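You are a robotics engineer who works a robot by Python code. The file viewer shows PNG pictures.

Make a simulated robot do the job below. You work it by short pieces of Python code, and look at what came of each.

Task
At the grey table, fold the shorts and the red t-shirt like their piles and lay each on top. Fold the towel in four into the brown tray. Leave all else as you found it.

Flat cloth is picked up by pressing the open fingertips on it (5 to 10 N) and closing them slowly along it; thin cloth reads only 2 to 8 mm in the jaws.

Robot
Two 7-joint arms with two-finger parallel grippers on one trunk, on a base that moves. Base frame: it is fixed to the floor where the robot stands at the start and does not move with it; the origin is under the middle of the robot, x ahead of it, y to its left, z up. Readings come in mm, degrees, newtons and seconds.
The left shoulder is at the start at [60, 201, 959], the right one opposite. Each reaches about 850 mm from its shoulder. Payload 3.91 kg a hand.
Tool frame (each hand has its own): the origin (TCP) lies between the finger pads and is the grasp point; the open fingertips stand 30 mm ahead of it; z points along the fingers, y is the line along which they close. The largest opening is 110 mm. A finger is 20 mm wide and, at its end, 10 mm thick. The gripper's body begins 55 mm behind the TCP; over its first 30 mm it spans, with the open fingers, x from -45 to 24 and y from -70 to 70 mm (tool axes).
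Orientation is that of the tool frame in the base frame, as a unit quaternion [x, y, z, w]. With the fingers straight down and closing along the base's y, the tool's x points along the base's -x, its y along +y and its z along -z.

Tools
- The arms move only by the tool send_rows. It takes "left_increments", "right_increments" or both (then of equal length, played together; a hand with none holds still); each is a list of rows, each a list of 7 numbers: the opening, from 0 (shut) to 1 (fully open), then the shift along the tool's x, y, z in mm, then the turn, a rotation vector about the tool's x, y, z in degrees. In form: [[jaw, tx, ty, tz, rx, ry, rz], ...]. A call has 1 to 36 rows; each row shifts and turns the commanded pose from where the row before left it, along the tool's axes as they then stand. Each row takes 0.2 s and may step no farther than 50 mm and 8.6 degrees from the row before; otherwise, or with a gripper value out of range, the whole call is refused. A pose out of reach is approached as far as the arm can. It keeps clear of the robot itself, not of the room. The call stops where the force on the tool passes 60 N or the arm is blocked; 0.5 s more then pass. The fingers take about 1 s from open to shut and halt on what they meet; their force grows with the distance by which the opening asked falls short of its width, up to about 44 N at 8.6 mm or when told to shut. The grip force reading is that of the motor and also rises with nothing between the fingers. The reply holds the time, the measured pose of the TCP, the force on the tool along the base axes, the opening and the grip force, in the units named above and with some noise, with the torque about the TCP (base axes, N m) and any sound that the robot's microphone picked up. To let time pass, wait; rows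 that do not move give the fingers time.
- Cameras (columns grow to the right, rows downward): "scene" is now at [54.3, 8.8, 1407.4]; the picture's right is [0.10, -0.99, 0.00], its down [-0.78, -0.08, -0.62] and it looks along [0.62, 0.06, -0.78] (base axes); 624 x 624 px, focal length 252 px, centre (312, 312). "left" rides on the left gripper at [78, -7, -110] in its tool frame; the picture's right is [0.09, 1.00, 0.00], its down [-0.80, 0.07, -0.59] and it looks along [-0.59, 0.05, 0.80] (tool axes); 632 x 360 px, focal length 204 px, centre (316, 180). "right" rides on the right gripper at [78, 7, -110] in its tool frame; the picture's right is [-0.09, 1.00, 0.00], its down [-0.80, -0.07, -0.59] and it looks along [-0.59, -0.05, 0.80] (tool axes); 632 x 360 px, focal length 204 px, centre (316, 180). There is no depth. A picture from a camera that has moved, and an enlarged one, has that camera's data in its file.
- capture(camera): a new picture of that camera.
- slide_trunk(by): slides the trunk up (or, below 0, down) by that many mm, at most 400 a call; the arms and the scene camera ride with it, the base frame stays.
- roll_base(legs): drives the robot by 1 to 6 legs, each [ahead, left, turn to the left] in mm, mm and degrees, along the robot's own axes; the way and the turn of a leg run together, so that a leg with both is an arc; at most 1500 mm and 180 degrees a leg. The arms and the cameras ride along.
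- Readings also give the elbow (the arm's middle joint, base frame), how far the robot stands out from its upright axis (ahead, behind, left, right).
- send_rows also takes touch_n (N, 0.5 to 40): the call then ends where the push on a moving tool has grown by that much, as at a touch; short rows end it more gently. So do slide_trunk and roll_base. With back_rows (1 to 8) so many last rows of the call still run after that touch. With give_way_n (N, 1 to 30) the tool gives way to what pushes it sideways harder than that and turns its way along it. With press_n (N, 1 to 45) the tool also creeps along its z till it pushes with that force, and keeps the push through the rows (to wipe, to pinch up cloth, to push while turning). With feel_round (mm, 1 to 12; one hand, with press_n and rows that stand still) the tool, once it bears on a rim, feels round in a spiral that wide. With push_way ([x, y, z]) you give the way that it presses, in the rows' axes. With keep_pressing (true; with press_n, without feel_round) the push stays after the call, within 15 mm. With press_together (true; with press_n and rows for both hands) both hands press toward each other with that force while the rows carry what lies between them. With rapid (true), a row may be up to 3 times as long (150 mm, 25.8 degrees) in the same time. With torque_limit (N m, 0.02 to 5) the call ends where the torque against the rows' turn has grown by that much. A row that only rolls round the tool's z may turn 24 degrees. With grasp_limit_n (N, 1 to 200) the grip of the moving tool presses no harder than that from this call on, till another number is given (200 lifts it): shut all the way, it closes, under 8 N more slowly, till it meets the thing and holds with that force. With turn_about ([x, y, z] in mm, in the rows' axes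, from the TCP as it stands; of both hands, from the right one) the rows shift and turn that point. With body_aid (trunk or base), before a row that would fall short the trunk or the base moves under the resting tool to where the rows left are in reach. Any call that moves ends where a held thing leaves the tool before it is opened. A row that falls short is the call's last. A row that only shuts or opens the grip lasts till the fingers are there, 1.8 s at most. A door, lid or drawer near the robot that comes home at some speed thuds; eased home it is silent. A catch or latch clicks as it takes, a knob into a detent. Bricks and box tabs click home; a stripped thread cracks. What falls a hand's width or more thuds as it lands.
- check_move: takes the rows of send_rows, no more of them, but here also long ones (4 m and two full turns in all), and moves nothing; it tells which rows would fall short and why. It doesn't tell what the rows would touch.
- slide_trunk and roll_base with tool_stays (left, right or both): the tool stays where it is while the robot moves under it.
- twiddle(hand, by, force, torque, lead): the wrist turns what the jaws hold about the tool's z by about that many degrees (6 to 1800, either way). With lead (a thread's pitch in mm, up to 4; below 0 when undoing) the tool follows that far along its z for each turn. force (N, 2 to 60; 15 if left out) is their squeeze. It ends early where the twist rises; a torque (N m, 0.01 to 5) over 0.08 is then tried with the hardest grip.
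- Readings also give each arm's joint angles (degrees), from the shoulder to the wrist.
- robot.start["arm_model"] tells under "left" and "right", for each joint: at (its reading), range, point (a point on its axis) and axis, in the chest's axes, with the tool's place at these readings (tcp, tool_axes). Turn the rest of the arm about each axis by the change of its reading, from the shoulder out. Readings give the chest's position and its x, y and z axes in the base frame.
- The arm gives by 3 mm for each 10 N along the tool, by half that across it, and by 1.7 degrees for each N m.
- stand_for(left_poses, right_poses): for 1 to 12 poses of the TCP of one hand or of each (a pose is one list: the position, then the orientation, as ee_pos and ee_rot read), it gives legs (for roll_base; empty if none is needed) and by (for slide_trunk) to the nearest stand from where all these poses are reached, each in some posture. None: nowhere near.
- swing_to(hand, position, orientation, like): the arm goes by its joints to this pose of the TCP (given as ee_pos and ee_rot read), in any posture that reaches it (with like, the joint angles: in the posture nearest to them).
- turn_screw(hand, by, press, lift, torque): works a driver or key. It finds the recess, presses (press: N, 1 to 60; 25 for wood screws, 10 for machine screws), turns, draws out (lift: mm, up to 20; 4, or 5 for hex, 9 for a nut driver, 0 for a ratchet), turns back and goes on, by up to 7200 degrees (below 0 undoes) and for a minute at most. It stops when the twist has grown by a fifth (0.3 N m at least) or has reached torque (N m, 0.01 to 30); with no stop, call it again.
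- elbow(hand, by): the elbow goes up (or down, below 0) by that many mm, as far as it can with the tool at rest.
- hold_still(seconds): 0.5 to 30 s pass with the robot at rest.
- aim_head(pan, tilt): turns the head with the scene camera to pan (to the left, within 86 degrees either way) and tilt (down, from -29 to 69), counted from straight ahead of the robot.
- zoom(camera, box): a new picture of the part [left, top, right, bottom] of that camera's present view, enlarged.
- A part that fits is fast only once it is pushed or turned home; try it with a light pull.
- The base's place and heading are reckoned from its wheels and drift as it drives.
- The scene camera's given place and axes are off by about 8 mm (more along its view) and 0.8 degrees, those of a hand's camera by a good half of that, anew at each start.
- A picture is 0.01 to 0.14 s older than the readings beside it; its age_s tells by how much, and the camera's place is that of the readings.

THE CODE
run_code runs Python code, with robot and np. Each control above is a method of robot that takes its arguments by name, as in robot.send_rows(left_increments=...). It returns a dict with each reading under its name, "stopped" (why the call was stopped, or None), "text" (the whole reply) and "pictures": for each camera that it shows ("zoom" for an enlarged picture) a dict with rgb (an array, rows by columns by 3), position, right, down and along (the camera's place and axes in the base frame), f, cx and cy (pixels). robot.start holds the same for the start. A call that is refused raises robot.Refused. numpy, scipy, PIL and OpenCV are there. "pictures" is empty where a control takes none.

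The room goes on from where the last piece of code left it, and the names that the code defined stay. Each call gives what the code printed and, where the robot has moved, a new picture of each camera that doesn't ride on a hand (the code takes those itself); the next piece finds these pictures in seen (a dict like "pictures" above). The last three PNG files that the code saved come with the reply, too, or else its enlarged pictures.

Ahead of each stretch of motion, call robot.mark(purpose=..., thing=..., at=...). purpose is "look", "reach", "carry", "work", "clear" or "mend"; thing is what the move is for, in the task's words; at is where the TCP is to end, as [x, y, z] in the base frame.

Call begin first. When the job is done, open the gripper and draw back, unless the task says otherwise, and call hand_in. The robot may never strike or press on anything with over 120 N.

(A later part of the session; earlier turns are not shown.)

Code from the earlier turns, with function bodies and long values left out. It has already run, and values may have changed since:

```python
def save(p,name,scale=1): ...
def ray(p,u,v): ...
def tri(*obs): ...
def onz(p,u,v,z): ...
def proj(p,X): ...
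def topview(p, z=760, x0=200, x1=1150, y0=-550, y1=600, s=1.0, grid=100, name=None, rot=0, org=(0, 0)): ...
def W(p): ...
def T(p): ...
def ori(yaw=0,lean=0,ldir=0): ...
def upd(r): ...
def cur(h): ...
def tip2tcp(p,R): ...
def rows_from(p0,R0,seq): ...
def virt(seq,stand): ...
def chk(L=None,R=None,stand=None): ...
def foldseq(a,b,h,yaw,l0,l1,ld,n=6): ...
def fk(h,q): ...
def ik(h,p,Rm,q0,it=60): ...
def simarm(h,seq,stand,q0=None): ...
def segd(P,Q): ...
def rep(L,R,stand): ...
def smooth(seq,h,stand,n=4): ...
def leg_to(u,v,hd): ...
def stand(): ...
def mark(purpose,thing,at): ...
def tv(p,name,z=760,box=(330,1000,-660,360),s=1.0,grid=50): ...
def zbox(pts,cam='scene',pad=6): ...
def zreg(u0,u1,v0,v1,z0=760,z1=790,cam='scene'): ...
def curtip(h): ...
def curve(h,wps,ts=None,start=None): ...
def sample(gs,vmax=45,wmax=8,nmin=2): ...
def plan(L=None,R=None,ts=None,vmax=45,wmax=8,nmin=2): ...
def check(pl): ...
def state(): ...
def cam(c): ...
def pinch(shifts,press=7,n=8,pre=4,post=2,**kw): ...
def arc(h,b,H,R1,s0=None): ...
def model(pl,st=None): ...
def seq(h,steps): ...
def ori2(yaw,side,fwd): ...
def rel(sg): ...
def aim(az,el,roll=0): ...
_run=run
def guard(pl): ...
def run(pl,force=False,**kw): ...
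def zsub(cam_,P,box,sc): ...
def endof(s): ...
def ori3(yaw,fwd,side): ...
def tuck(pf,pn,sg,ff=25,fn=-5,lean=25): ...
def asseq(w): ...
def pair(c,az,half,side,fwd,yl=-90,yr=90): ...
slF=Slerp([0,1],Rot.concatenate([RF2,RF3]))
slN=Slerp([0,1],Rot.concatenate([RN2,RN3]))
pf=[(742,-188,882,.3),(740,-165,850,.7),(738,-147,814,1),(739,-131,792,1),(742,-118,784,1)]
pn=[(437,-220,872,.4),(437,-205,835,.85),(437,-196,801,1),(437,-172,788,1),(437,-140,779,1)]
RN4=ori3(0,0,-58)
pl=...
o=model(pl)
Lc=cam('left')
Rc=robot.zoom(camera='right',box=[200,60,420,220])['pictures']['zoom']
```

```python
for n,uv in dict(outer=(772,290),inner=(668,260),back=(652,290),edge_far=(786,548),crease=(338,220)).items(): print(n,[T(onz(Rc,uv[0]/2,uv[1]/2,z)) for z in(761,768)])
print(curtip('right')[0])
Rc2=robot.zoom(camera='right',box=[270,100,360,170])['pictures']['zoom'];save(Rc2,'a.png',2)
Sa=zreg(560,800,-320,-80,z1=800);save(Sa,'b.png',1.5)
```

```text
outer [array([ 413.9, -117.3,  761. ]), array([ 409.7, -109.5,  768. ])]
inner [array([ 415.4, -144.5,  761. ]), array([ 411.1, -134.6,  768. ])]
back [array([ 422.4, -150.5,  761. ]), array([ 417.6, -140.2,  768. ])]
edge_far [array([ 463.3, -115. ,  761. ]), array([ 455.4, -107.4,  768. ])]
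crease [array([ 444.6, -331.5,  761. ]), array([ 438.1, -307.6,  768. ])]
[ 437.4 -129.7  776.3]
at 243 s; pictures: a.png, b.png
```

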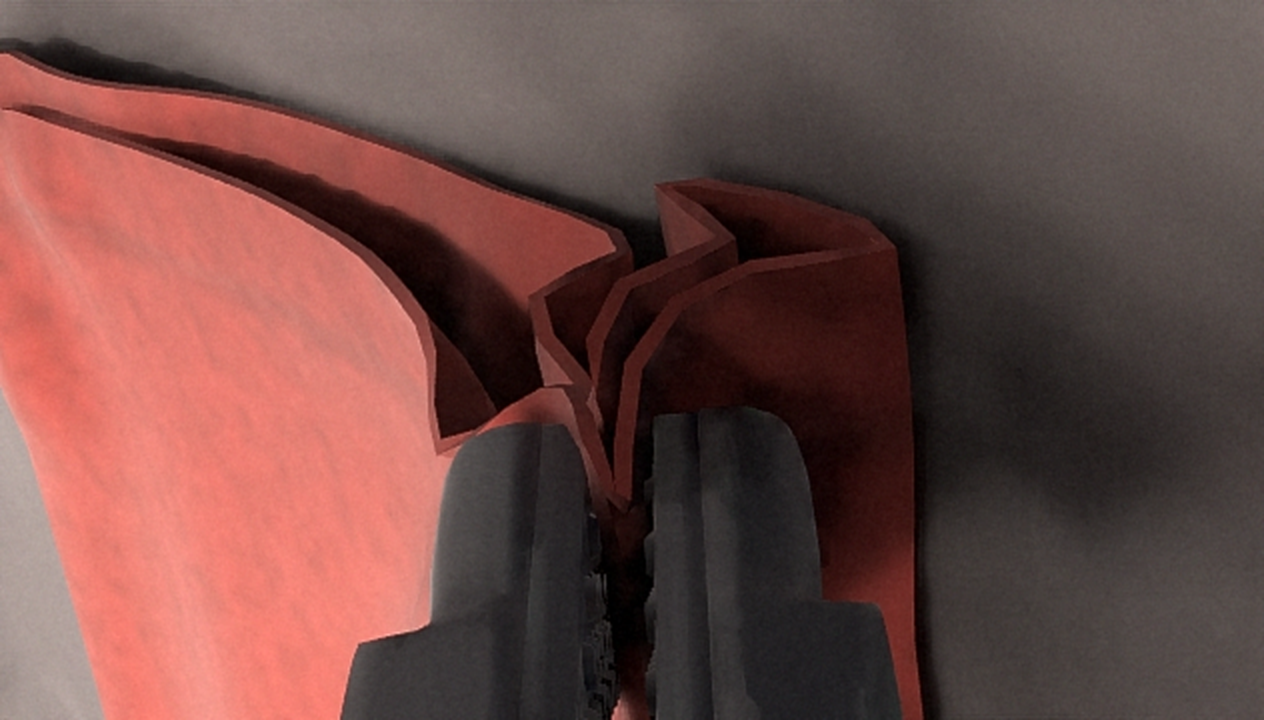

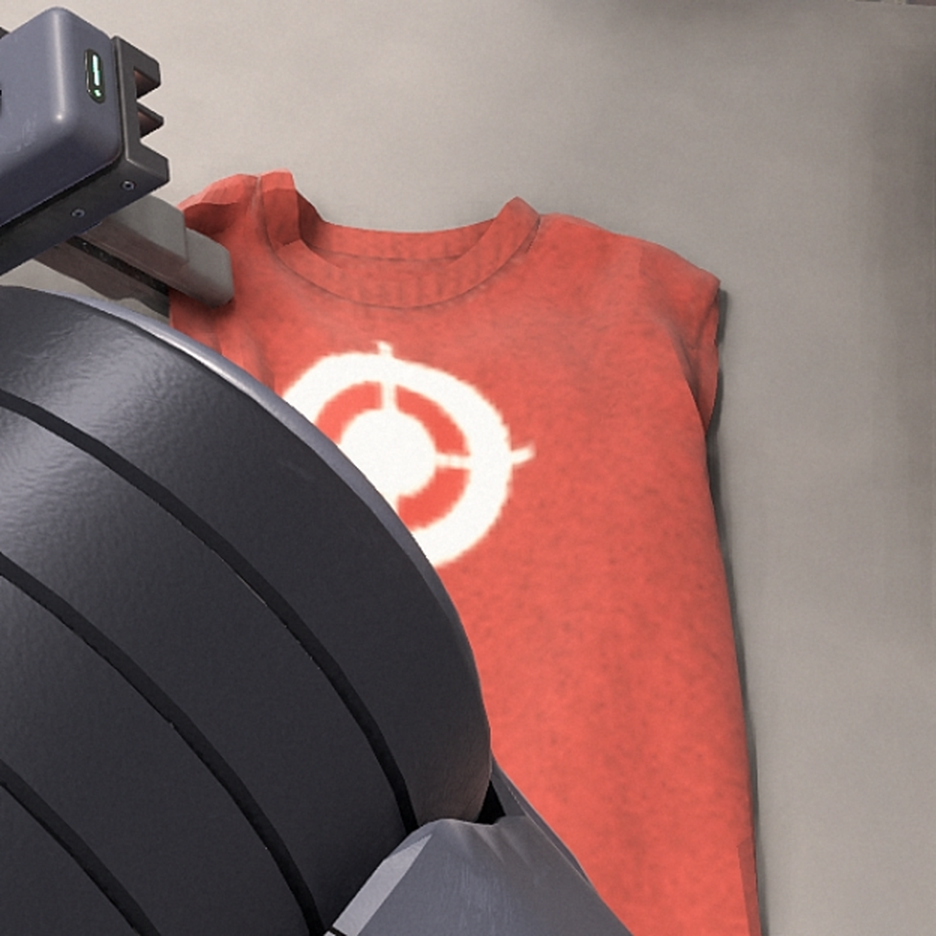

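```python
tv(Sa,'a.png',z=776,box=(520,820,-340,-60),s=3.2,grid=20)
Lc=zreg(620,800,-310,-100,z1=800,cam='left');save(Lc,'b.png',2)
```

```text
at 243 s; pictures: a.png, b.png
```

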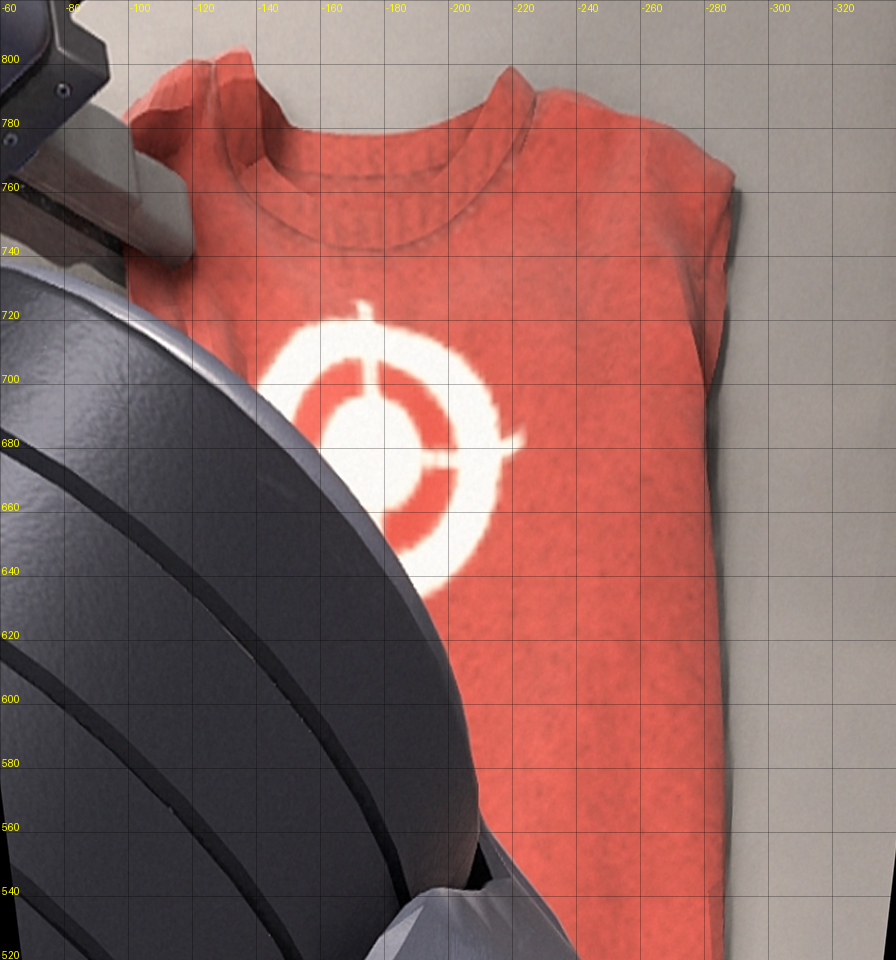

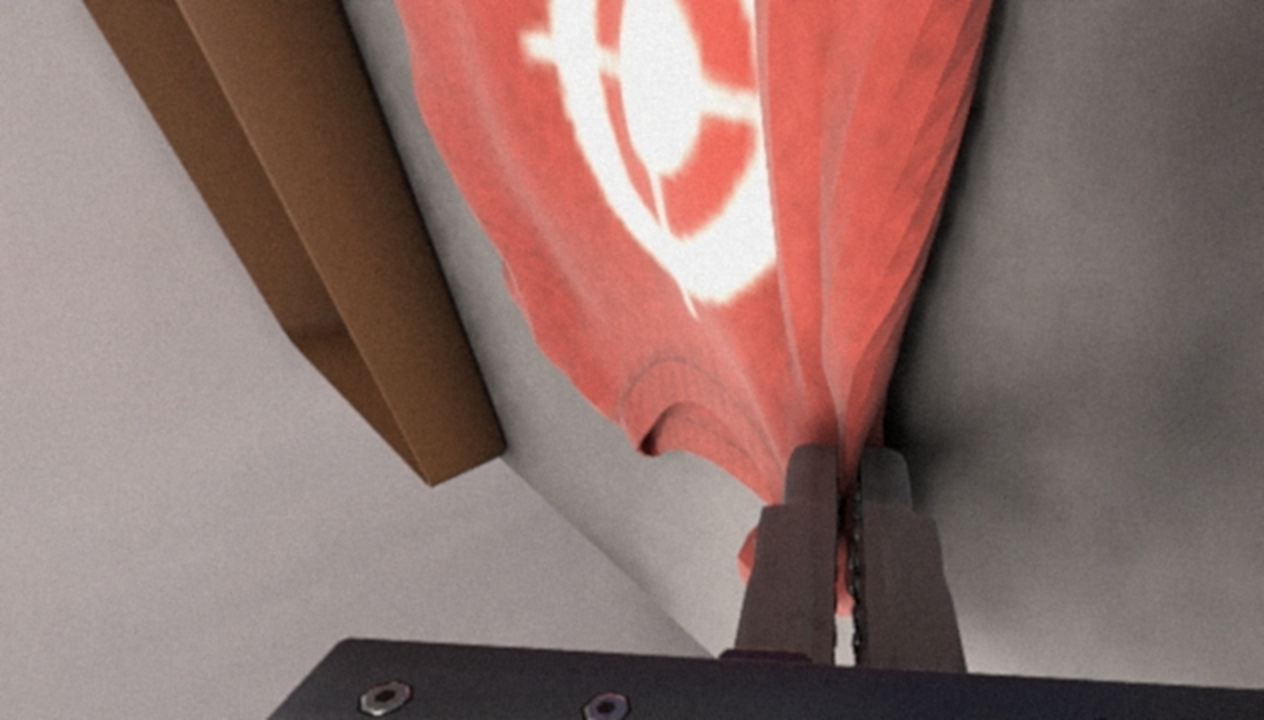

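```python
import inspect
print(state())
p=cam('scene'); save(p,'s.png',1.5)
p=zreg(380,860,-420,20,760,800,'scene'); save(p,'z.png',1)
tv(p,'t.png',770,box=(380,860,-420,20),s=2,grid=50)
```

```text
left tip [ 741.1 -110.3  782. ] dir [0.25, -0.65, -0.72] w 3.5 gf 43.1 F [ 0.7 -0.6  0.3] elbow [ 456.2  162.4 1132. ] q [8.2, 54.4, 15.6, 80.0, 16.2, 32.6, -10.2]
right tip [ 437.4 -129.7  776.3] dir [0.0, -0.8, -0.6] w 3.2 gf 43.4 F [ 1.1 -0.1  0.2] elbow [ 323.  -107.7 1157. ] q [-64.3, 72.1, -12.8, 85.7, -24.1, 87.9, 69.2]
t 243.2 stand [121.6, -143.6, -0.2, 1.8]
None
at 243 s; pictures: s.png, z.png, t.png
```

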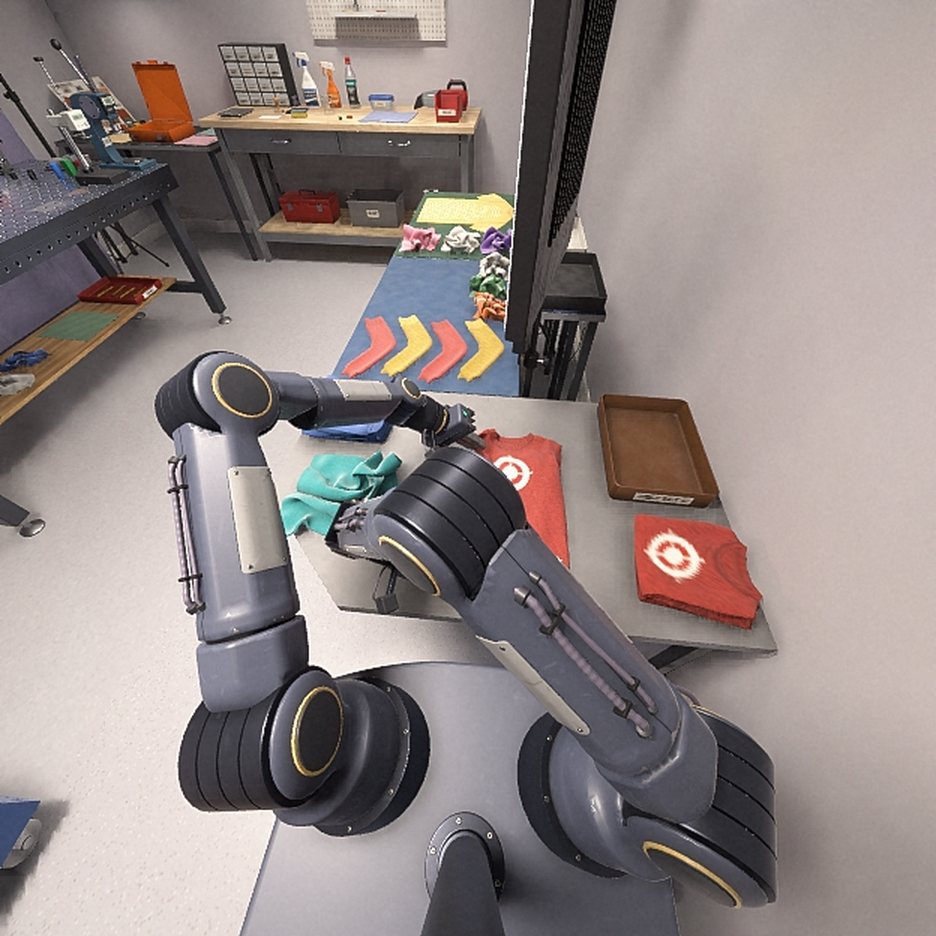

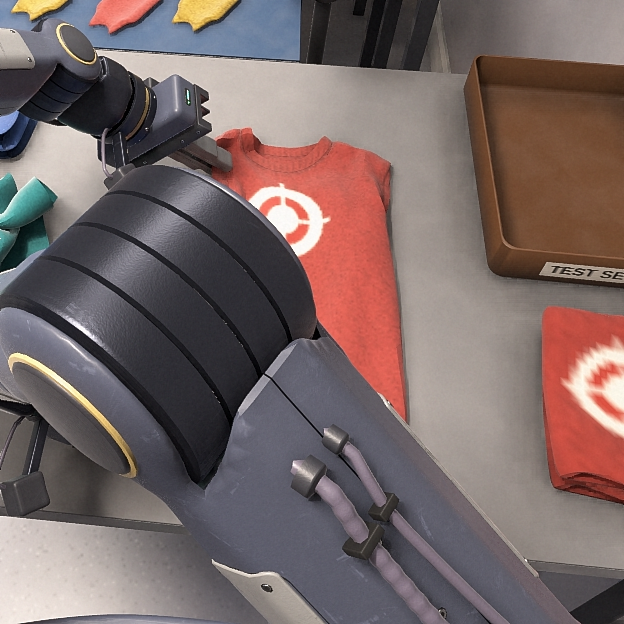

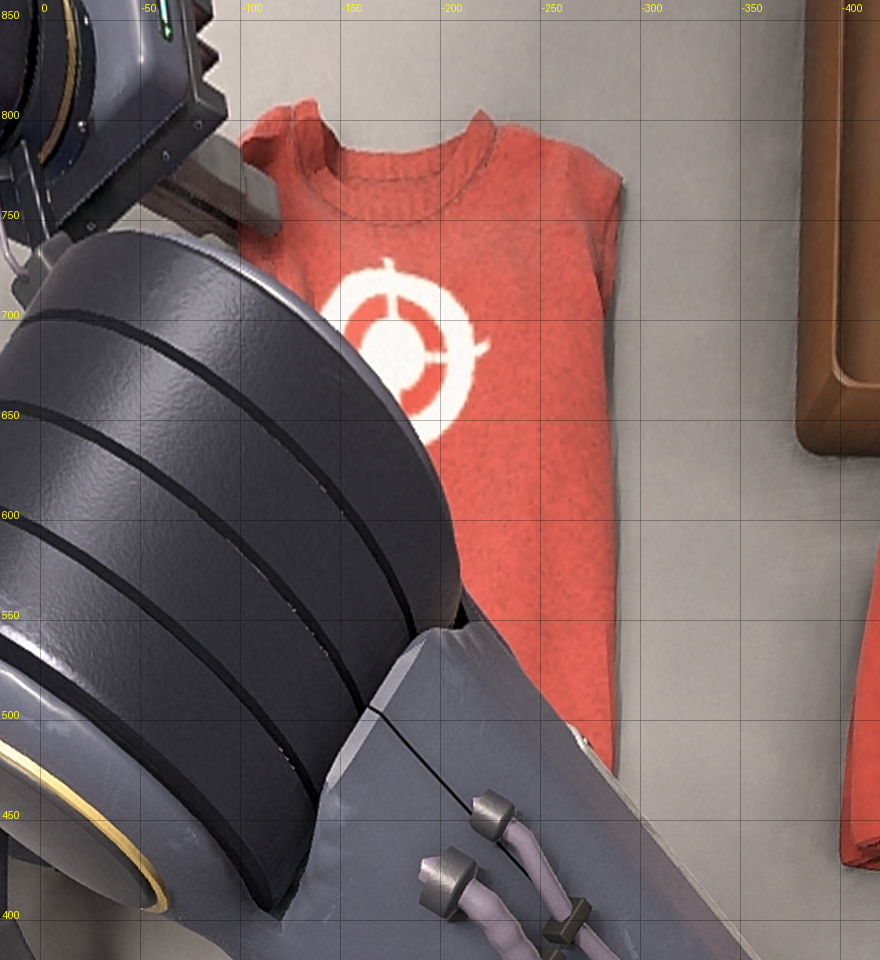

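```python
pl_=cam('left');pr_=cam('right');save(pl_,'l.png',2);save(pr_,'r.png',2)
p=zreg(400,600,-620,-380,760,800,'scene'); tv(p,'t.png',797,box=(380,640,-640,-360),s=3,grid=20)
```

```text
at 243 s; pictures: l.png, r.png, t.png
```

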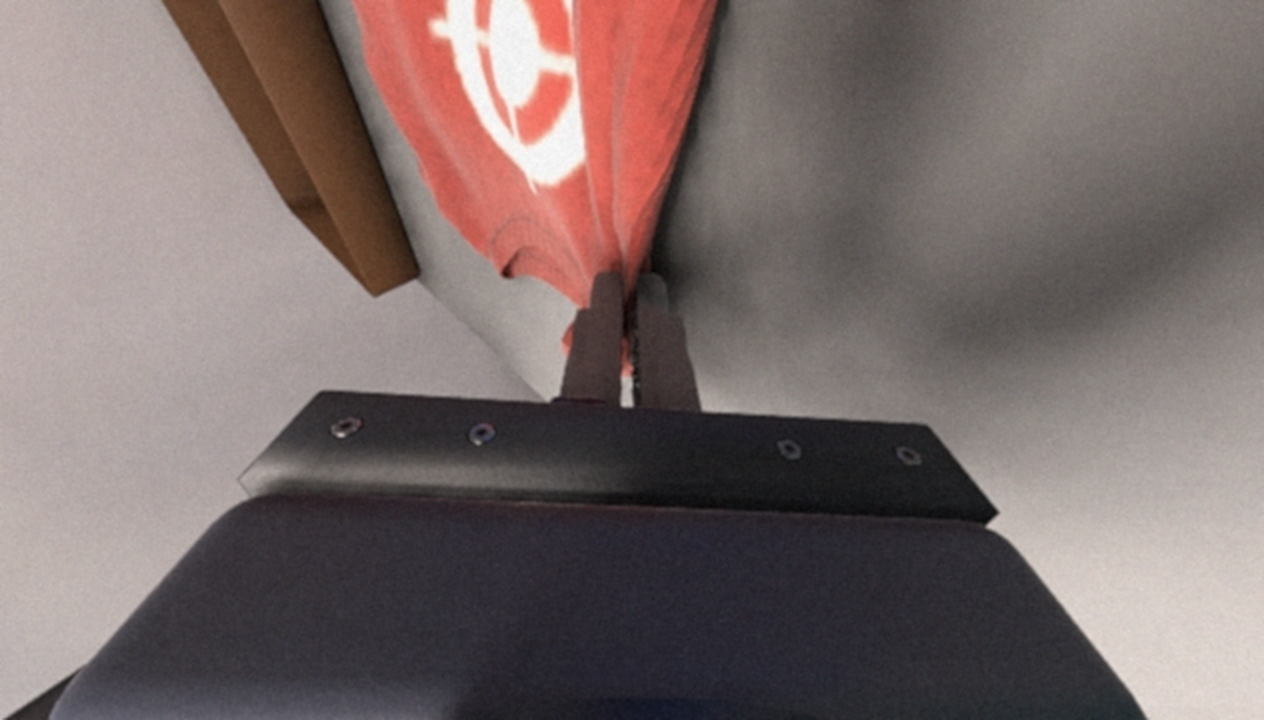

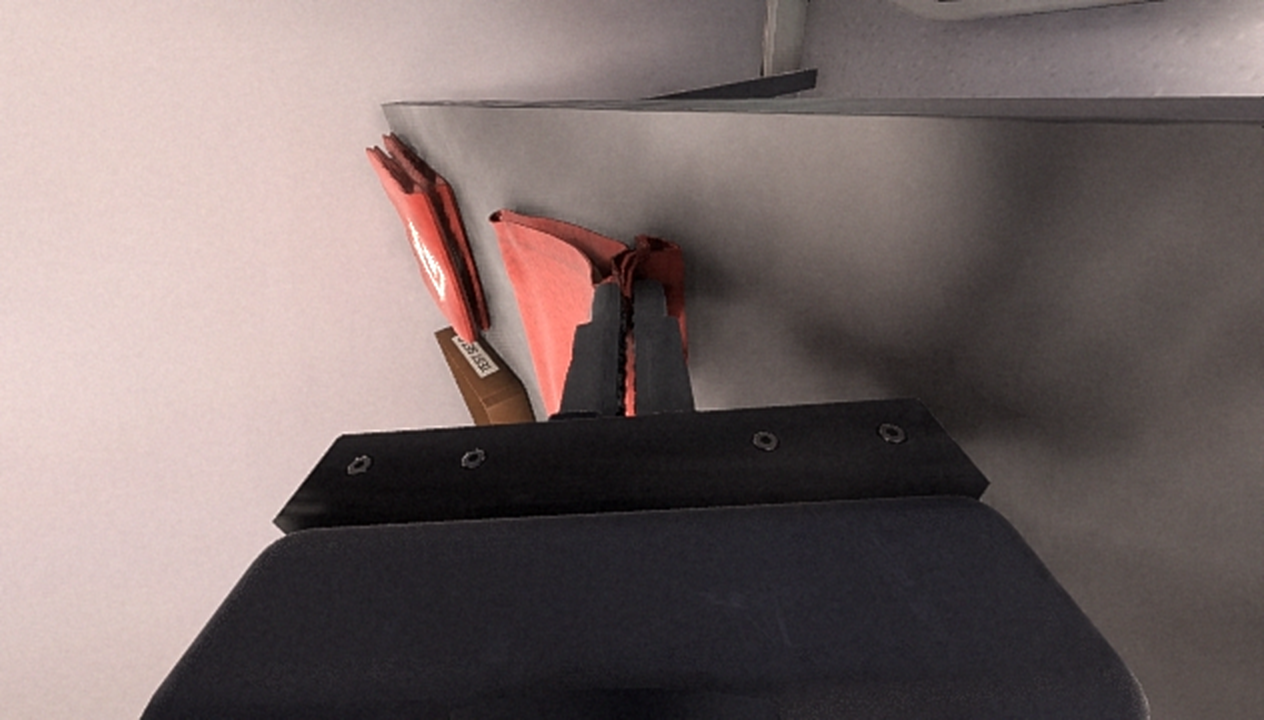

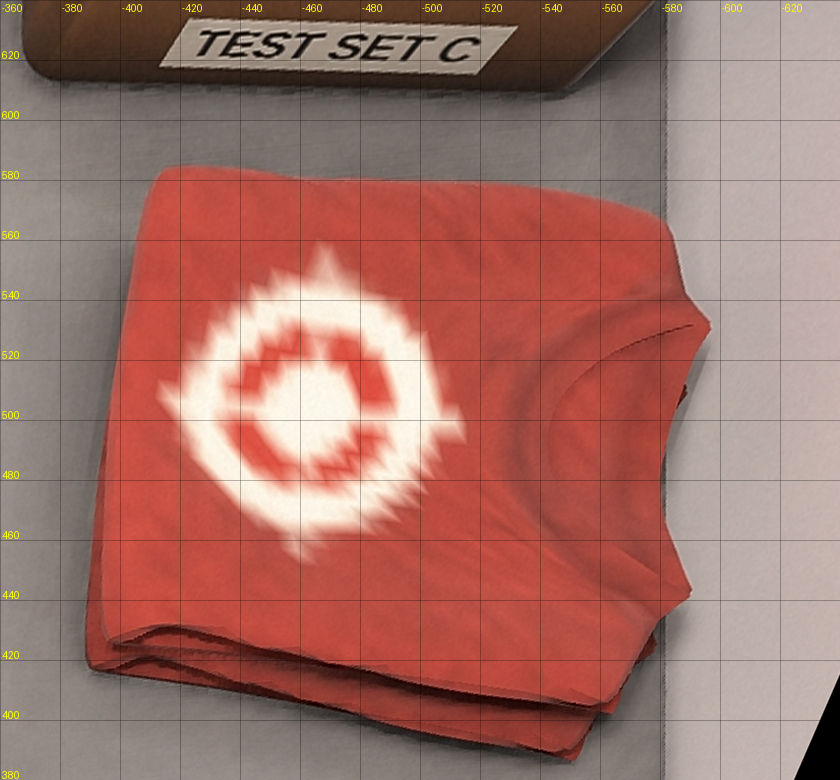

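```python
z=robot.zoom(camera='right',box=[230,85,370,165])['pictures']['zoom'];save(z,'z.png',2)
print(z['rgb'].shape,T(z['position']))
z2=robot.zoom(camera='left',box=[160,0,400,200])['pictures']['zoom'];save(z2,'z2.png',2)
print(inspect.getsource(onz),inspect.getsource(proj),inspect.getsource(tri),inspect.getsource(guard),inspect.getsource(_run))
```

```text
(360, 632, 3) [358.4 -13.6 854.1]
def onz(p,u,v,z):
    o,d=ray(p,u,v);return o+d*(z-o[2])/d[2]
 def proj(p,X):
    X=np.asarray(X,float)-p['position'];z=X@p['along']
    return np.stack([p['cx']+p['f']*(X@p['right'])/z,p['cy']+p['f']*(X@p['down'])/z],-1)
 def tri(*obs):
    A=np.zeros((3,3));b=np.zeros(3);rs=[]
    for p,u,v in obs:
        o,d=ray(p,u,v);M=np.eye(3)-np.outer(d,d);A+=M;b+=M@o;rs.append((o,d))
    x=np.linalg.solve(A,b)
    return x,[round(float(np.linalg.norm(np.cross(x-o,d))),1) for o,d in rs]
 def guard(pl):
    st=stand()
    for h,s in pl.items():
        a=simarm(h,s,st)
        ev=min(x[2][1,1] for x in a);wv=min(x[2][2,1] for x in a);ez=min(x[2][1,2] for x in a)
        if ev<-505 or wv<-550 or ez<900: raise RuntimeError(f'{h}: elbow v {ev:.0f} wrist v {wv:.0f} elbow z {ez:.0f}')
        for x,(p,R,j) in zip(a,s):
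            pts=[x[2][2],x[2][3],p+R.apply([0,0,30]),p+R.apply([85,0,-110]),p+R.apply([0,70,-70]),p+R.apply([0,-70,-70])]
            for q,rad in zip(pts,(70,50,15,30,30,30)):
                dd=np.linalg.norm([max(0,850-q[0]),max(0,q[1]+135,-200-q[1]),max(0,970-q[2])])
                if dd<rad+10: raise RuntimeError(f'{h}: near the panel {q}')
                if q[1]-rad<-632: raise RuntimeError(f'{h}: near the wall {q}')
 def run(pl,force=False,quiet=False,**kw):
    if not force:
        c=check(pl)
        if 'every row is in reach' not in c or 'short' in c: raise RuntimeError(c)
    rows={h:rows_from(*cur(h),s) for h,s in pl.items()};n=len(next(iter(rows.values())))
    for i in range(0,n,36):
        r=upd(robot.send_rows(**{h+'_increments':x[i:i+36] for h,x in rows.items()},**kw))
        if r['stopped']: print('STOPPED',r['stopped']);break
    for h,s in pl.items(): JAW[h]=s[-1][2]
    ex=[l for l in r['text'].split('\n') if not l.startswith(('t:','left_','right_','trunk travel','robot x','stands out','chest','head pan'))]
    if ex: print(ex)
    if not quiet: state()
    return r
at 243 s; pictures: z.png, z2.png
```

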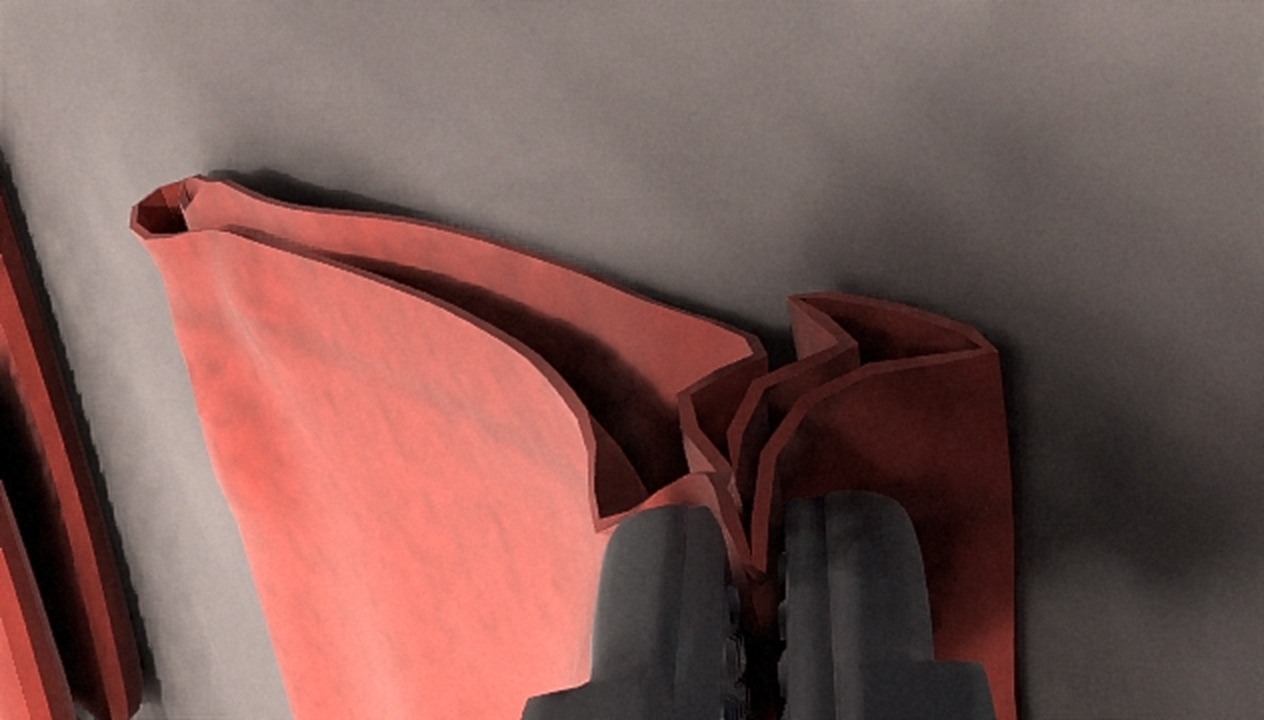

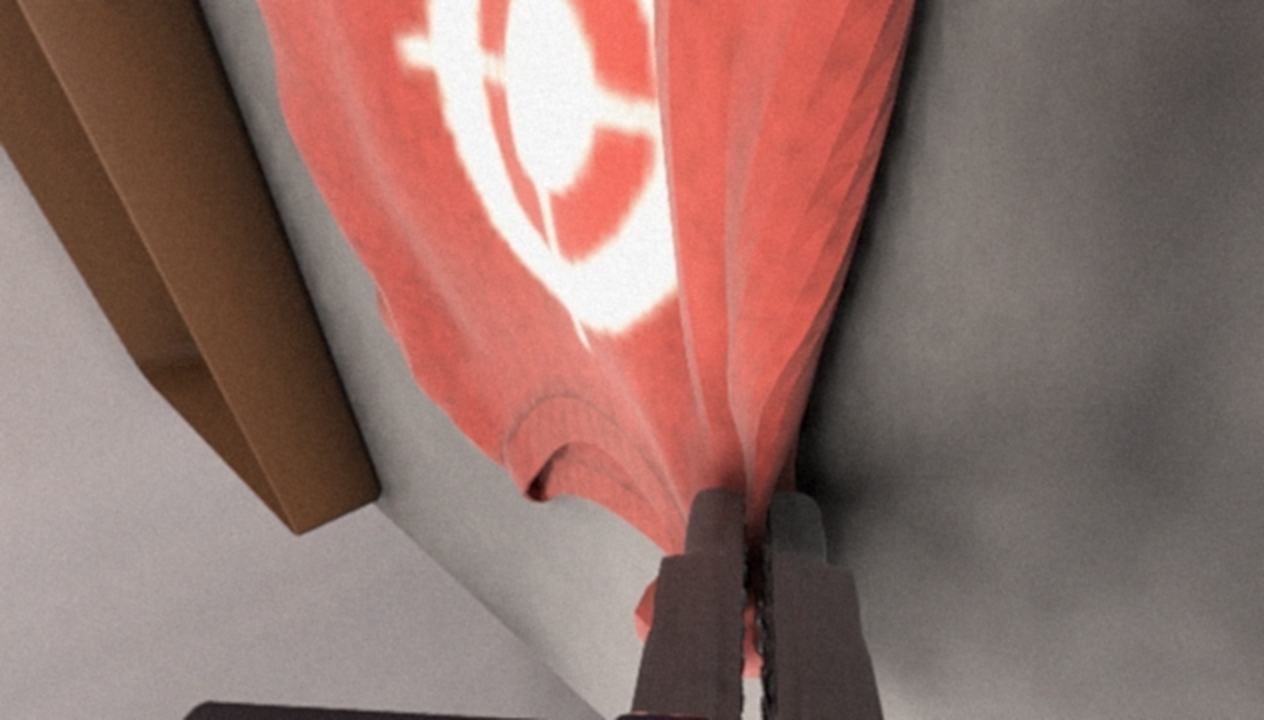

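```python
Lw=[((741,-175,865),ori3(0,14,-34),0),((741,-270,912),ori3(0,14,-24),0),((741,-345,900),ori3(0,14,-17),0),((741,-362,878),ori3(0,14,-15),0)]
Rw=[((437,-190,862),ori3(0,0,-40),0),((437,-283,910),ori3(0,0,-26),0),((437,-355,898),ori3(0,0,-17),0),((437,-372,878),ori3(0,0,-15),0)]
pl=plan(L=Lw,R=Rw,ts=[0.34,0.66,0.89,1],vmax=26)
print(len(pl['left']));print(check(pl));guard(pl)
mark('mend','red t-shirt',(741,-362,905))
r=run(pl)
p=zreg(380,860,-460,-100,760,900,'scene'); save(p,'z.png',1.5)
save(cam('left'),'l.png',2);save(cam('right'),'r.png',2)
```

```text
14
every row is in reach
["left joints allow a turn about the tool's z of: [220.0, -140.0]", "right joints allow a turn about the tool's z of: [140.0, -210.0]", 'stops so far: 1']
left tip [ 741.  -362.5  878.5] dir [0.23, -0.25, -0.94] w 3.5 gf 42.5 F [ 0.3 -0.  -0.2] elbow [ 436.1 -112.1 1105. ] q [-39.6, 76.7, -9.8, 26.5, -2.9, 69.2, 38.5]
right tip [ 437.5 -371.8  878. ] dir [-0.01, -0.26, -0.97] w 3.2 gf 42.5 F [ 1.1 -0.3  0. ] elbow [ 212.7 -431.8 1285. ] q [-42.0, 7.3, -25.5, 126.0, -34.5, 63.3, 36.3]
t 247.5 stand [121.6, -143.6, -0.2, 1.8]
at 247 s; pictures: scene, z.png, l.png, r.png
```

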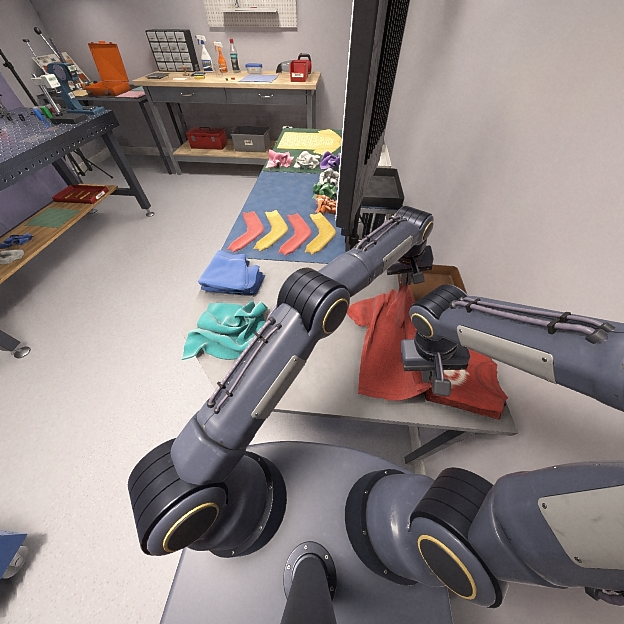

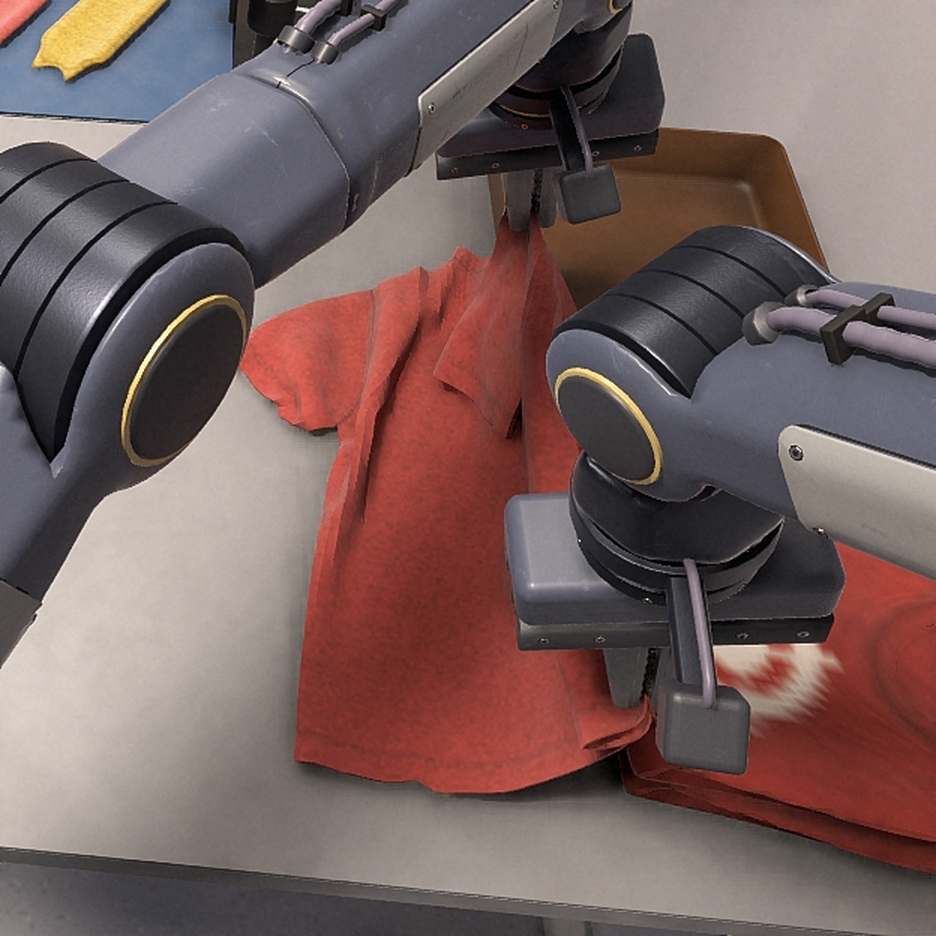

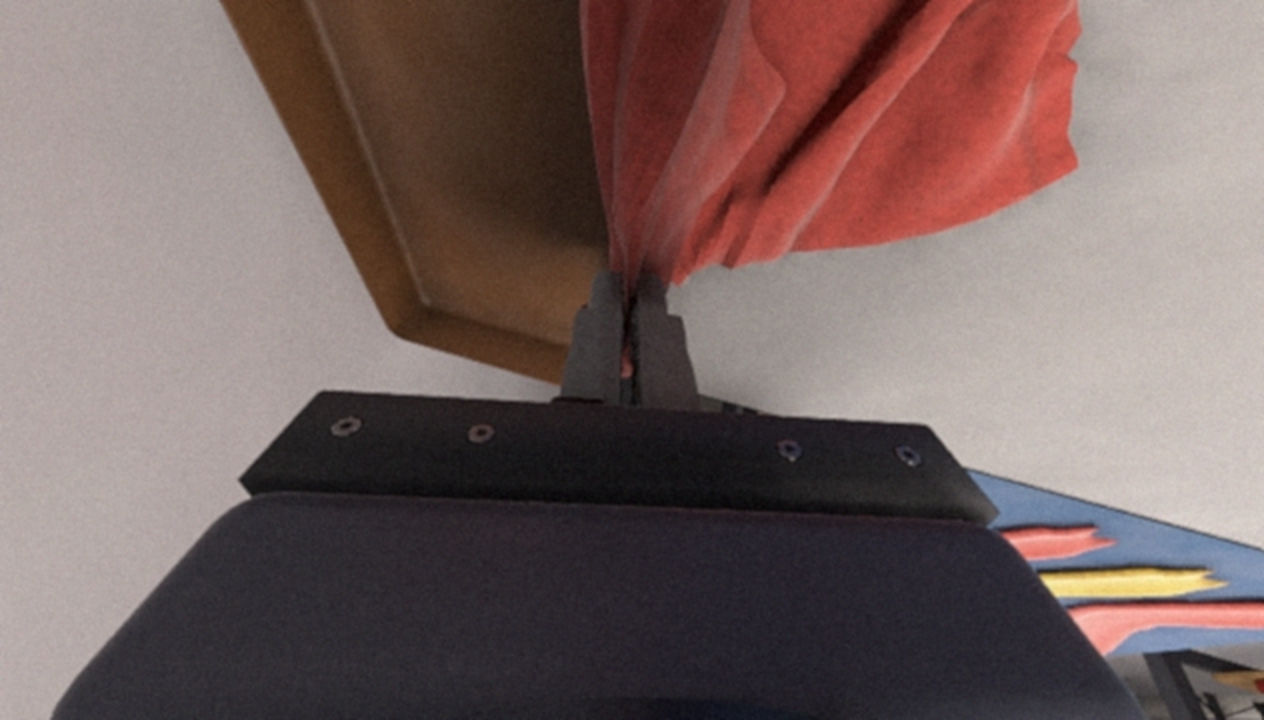

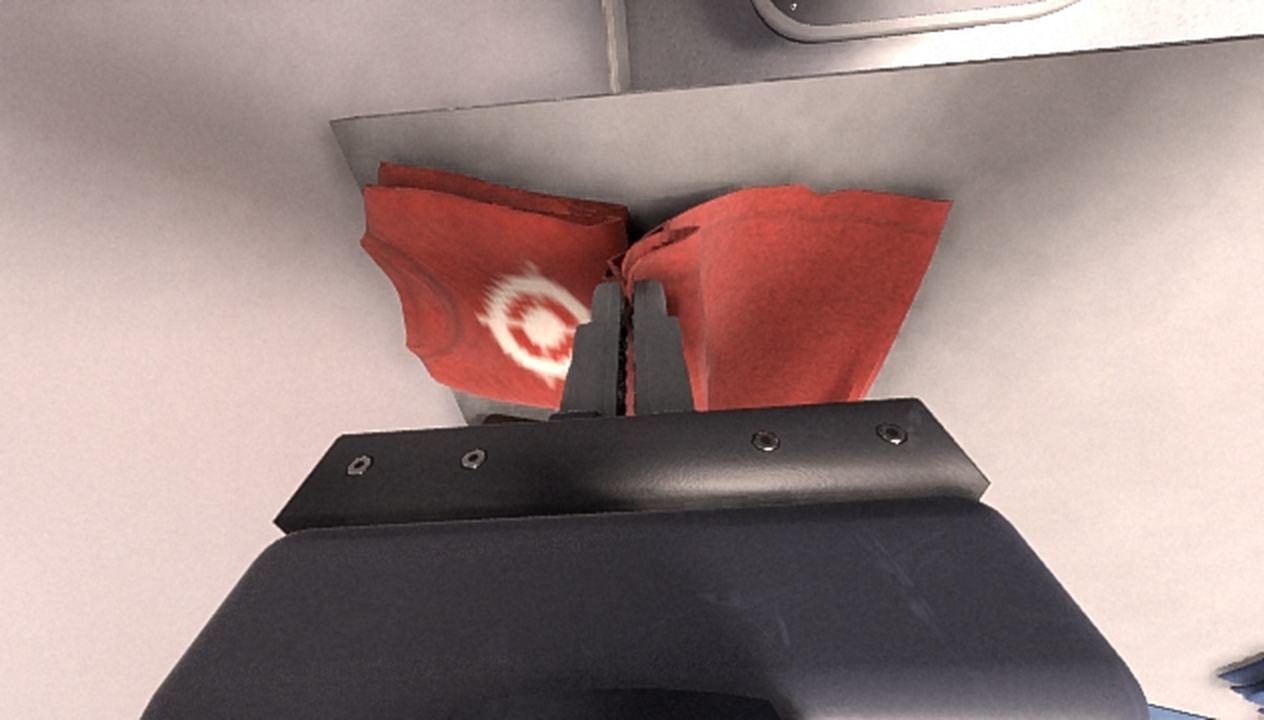

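```python
tv(p,'t.png',764,box=(380,860,-460,-100),s=2,grid=20)
pr_=cam('right');tv(pr_,'t2.png',764,box=(380,600,-460,-100),s=2.5,grid=20)
pl_=cam('left');tv(pl_,'t3.png',764,box=(560,860,-460,-100),s=2.5,grid=20)
```

```text
at 247 s; pictures: t.png, t2.png, t3.png
```

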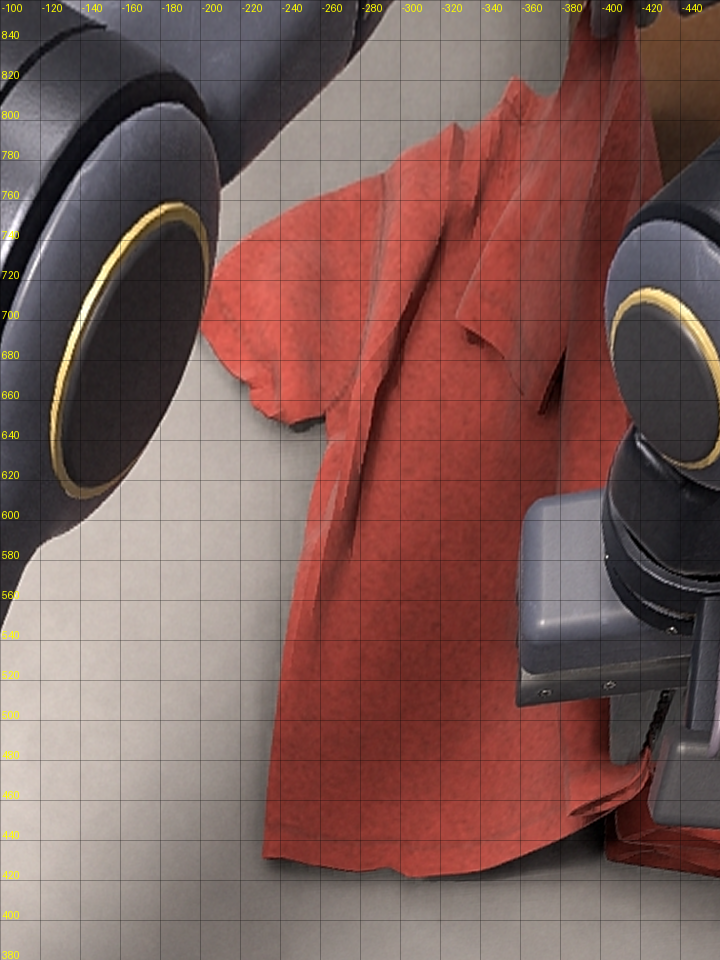

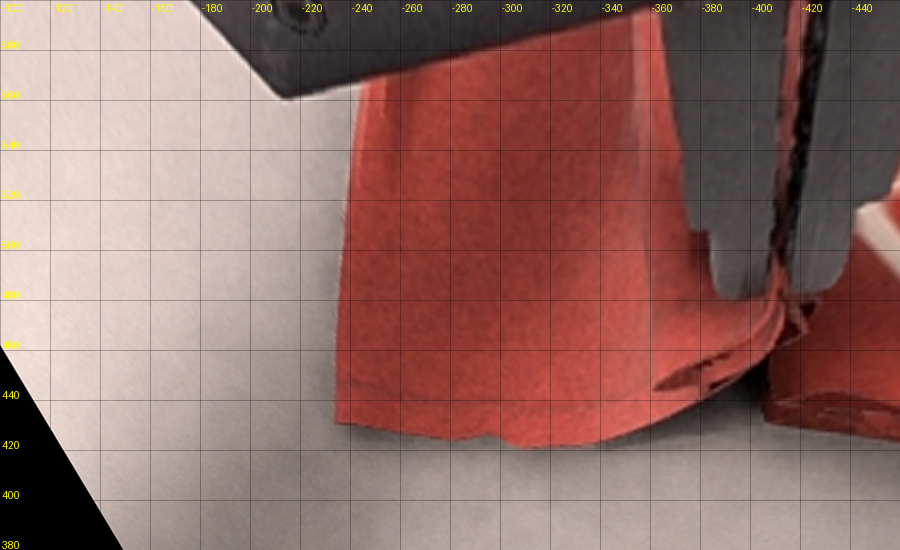

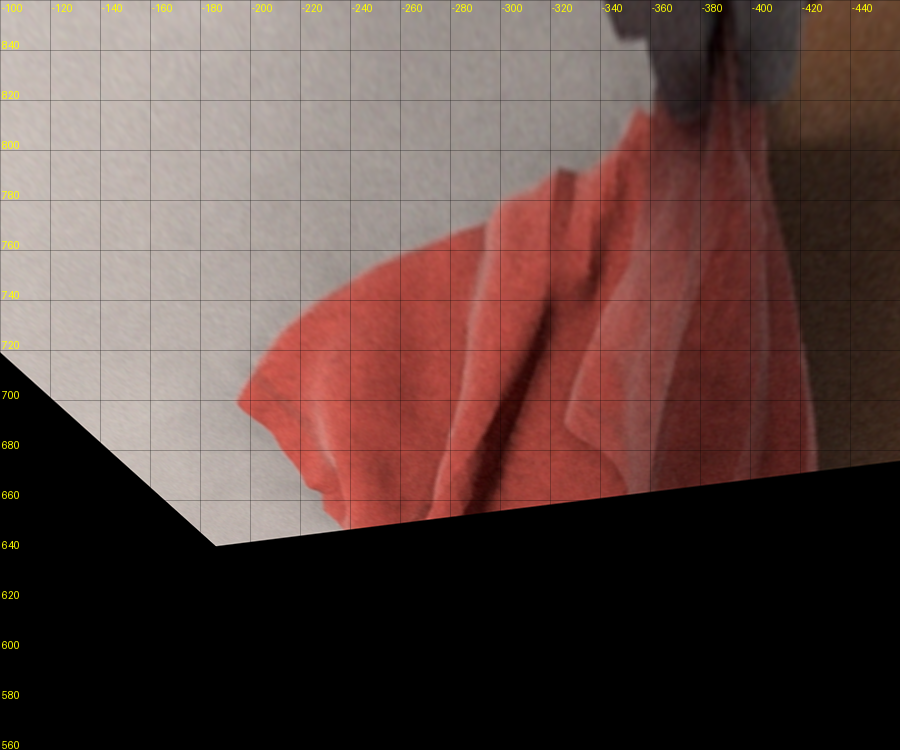

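```python
for nm,o in dict(hem=((pr_,700/2,228/2),(p,582/1.5,747/1.5)),sleeve=((pl_,785/2,88/2),(p,433/1.5,376/1.5))).items():
    x,e=tri(*o);print(nm,T(x).round(0),e)
z=robot.zoom(camera='right',box=[280,90,420,170])['pictures']['zoom'];save(z,'z.png',2)
```

```text
hem [ 414. -349.  855.] [0.4, 0.4]
sleeve [ 688. -325.  777.] [2.2, 2.2]
at 247 s; pictures: z.png
```

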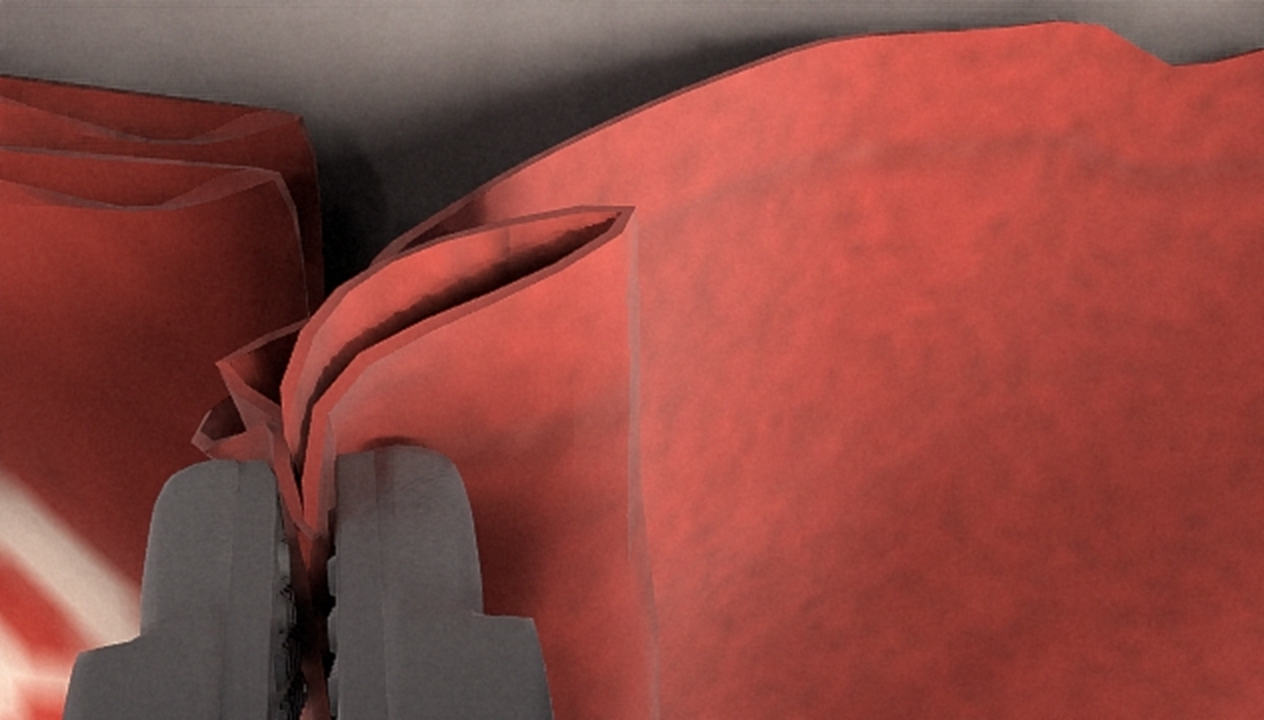

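```python
Lw=[((741,-318,872),ori3(0,14,-28),0),((740,-262,843),ori3(0,14,-40),0),((741,-215,812),ori3(0,14,-44),0),((741,-168,787),ori3(0,14,-43),0)]
Rw=[((438,-322,850),ori3(0,0,-36),0),((439,-266,808),ori3(0,0,-57),0),((438,-222,792),ori3(0,0,-58),0),((437,-178,781),ori3(0,0,-55),0)]
pl=plan(L=Lw,R=Rw,ts=[0.24,0.52,0.76,1],vmax=16,wmax=6)
print(len(pl['left']));print(check(pl));guard(pl)
mark('work','red t-shirt',(741,-147,803))
r=run(pl)
p=zreg(380,860,-420,-60,760,800,'scene'); tv(p,'t.png',768,box=(380,860,-420,-60),s=2,grid=20)
z=robot.zoom(camera='right',box=[220,80,400,180])['pictures']['zoom'];save(z,'z.png',2)
save(cam('left'),'l.png',2)
```

```text
18
every row is in reach
["left joints allow a turn about the tool's z of: [220.0, -200.0]", "right joints allow a turn about the tool's z of: [140.0, -270.0]", 'stops so far: 1']
left tip [ 741.3 -167.9  786.1] dir [0.25, -0.66, -0.71] w 3.5 gf 42.9 F [ 0.6 -0.3  0.5] elbow [ 468.8  137.1 1125. ] q [3.8, 57.5, 18.2, 78.6, 12.0, 28.9, -2.7]
right tip [ 437.3 -177.6  781.4] dir [0.0, -0.82, -0.57] w 3.2 gf 42.2 F [ 1.  -0.3  0.3] elbow [ 330.8 -129.  1175. ] q [-61.8, 67.9, -12.8, 94.8, -28.2, 84.2, 70.7]
t 252.2 stand [121.6, -143.6, -0.2, 1.8]
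at 252 s; pictures: scene, t.png, z.png, l.png
```

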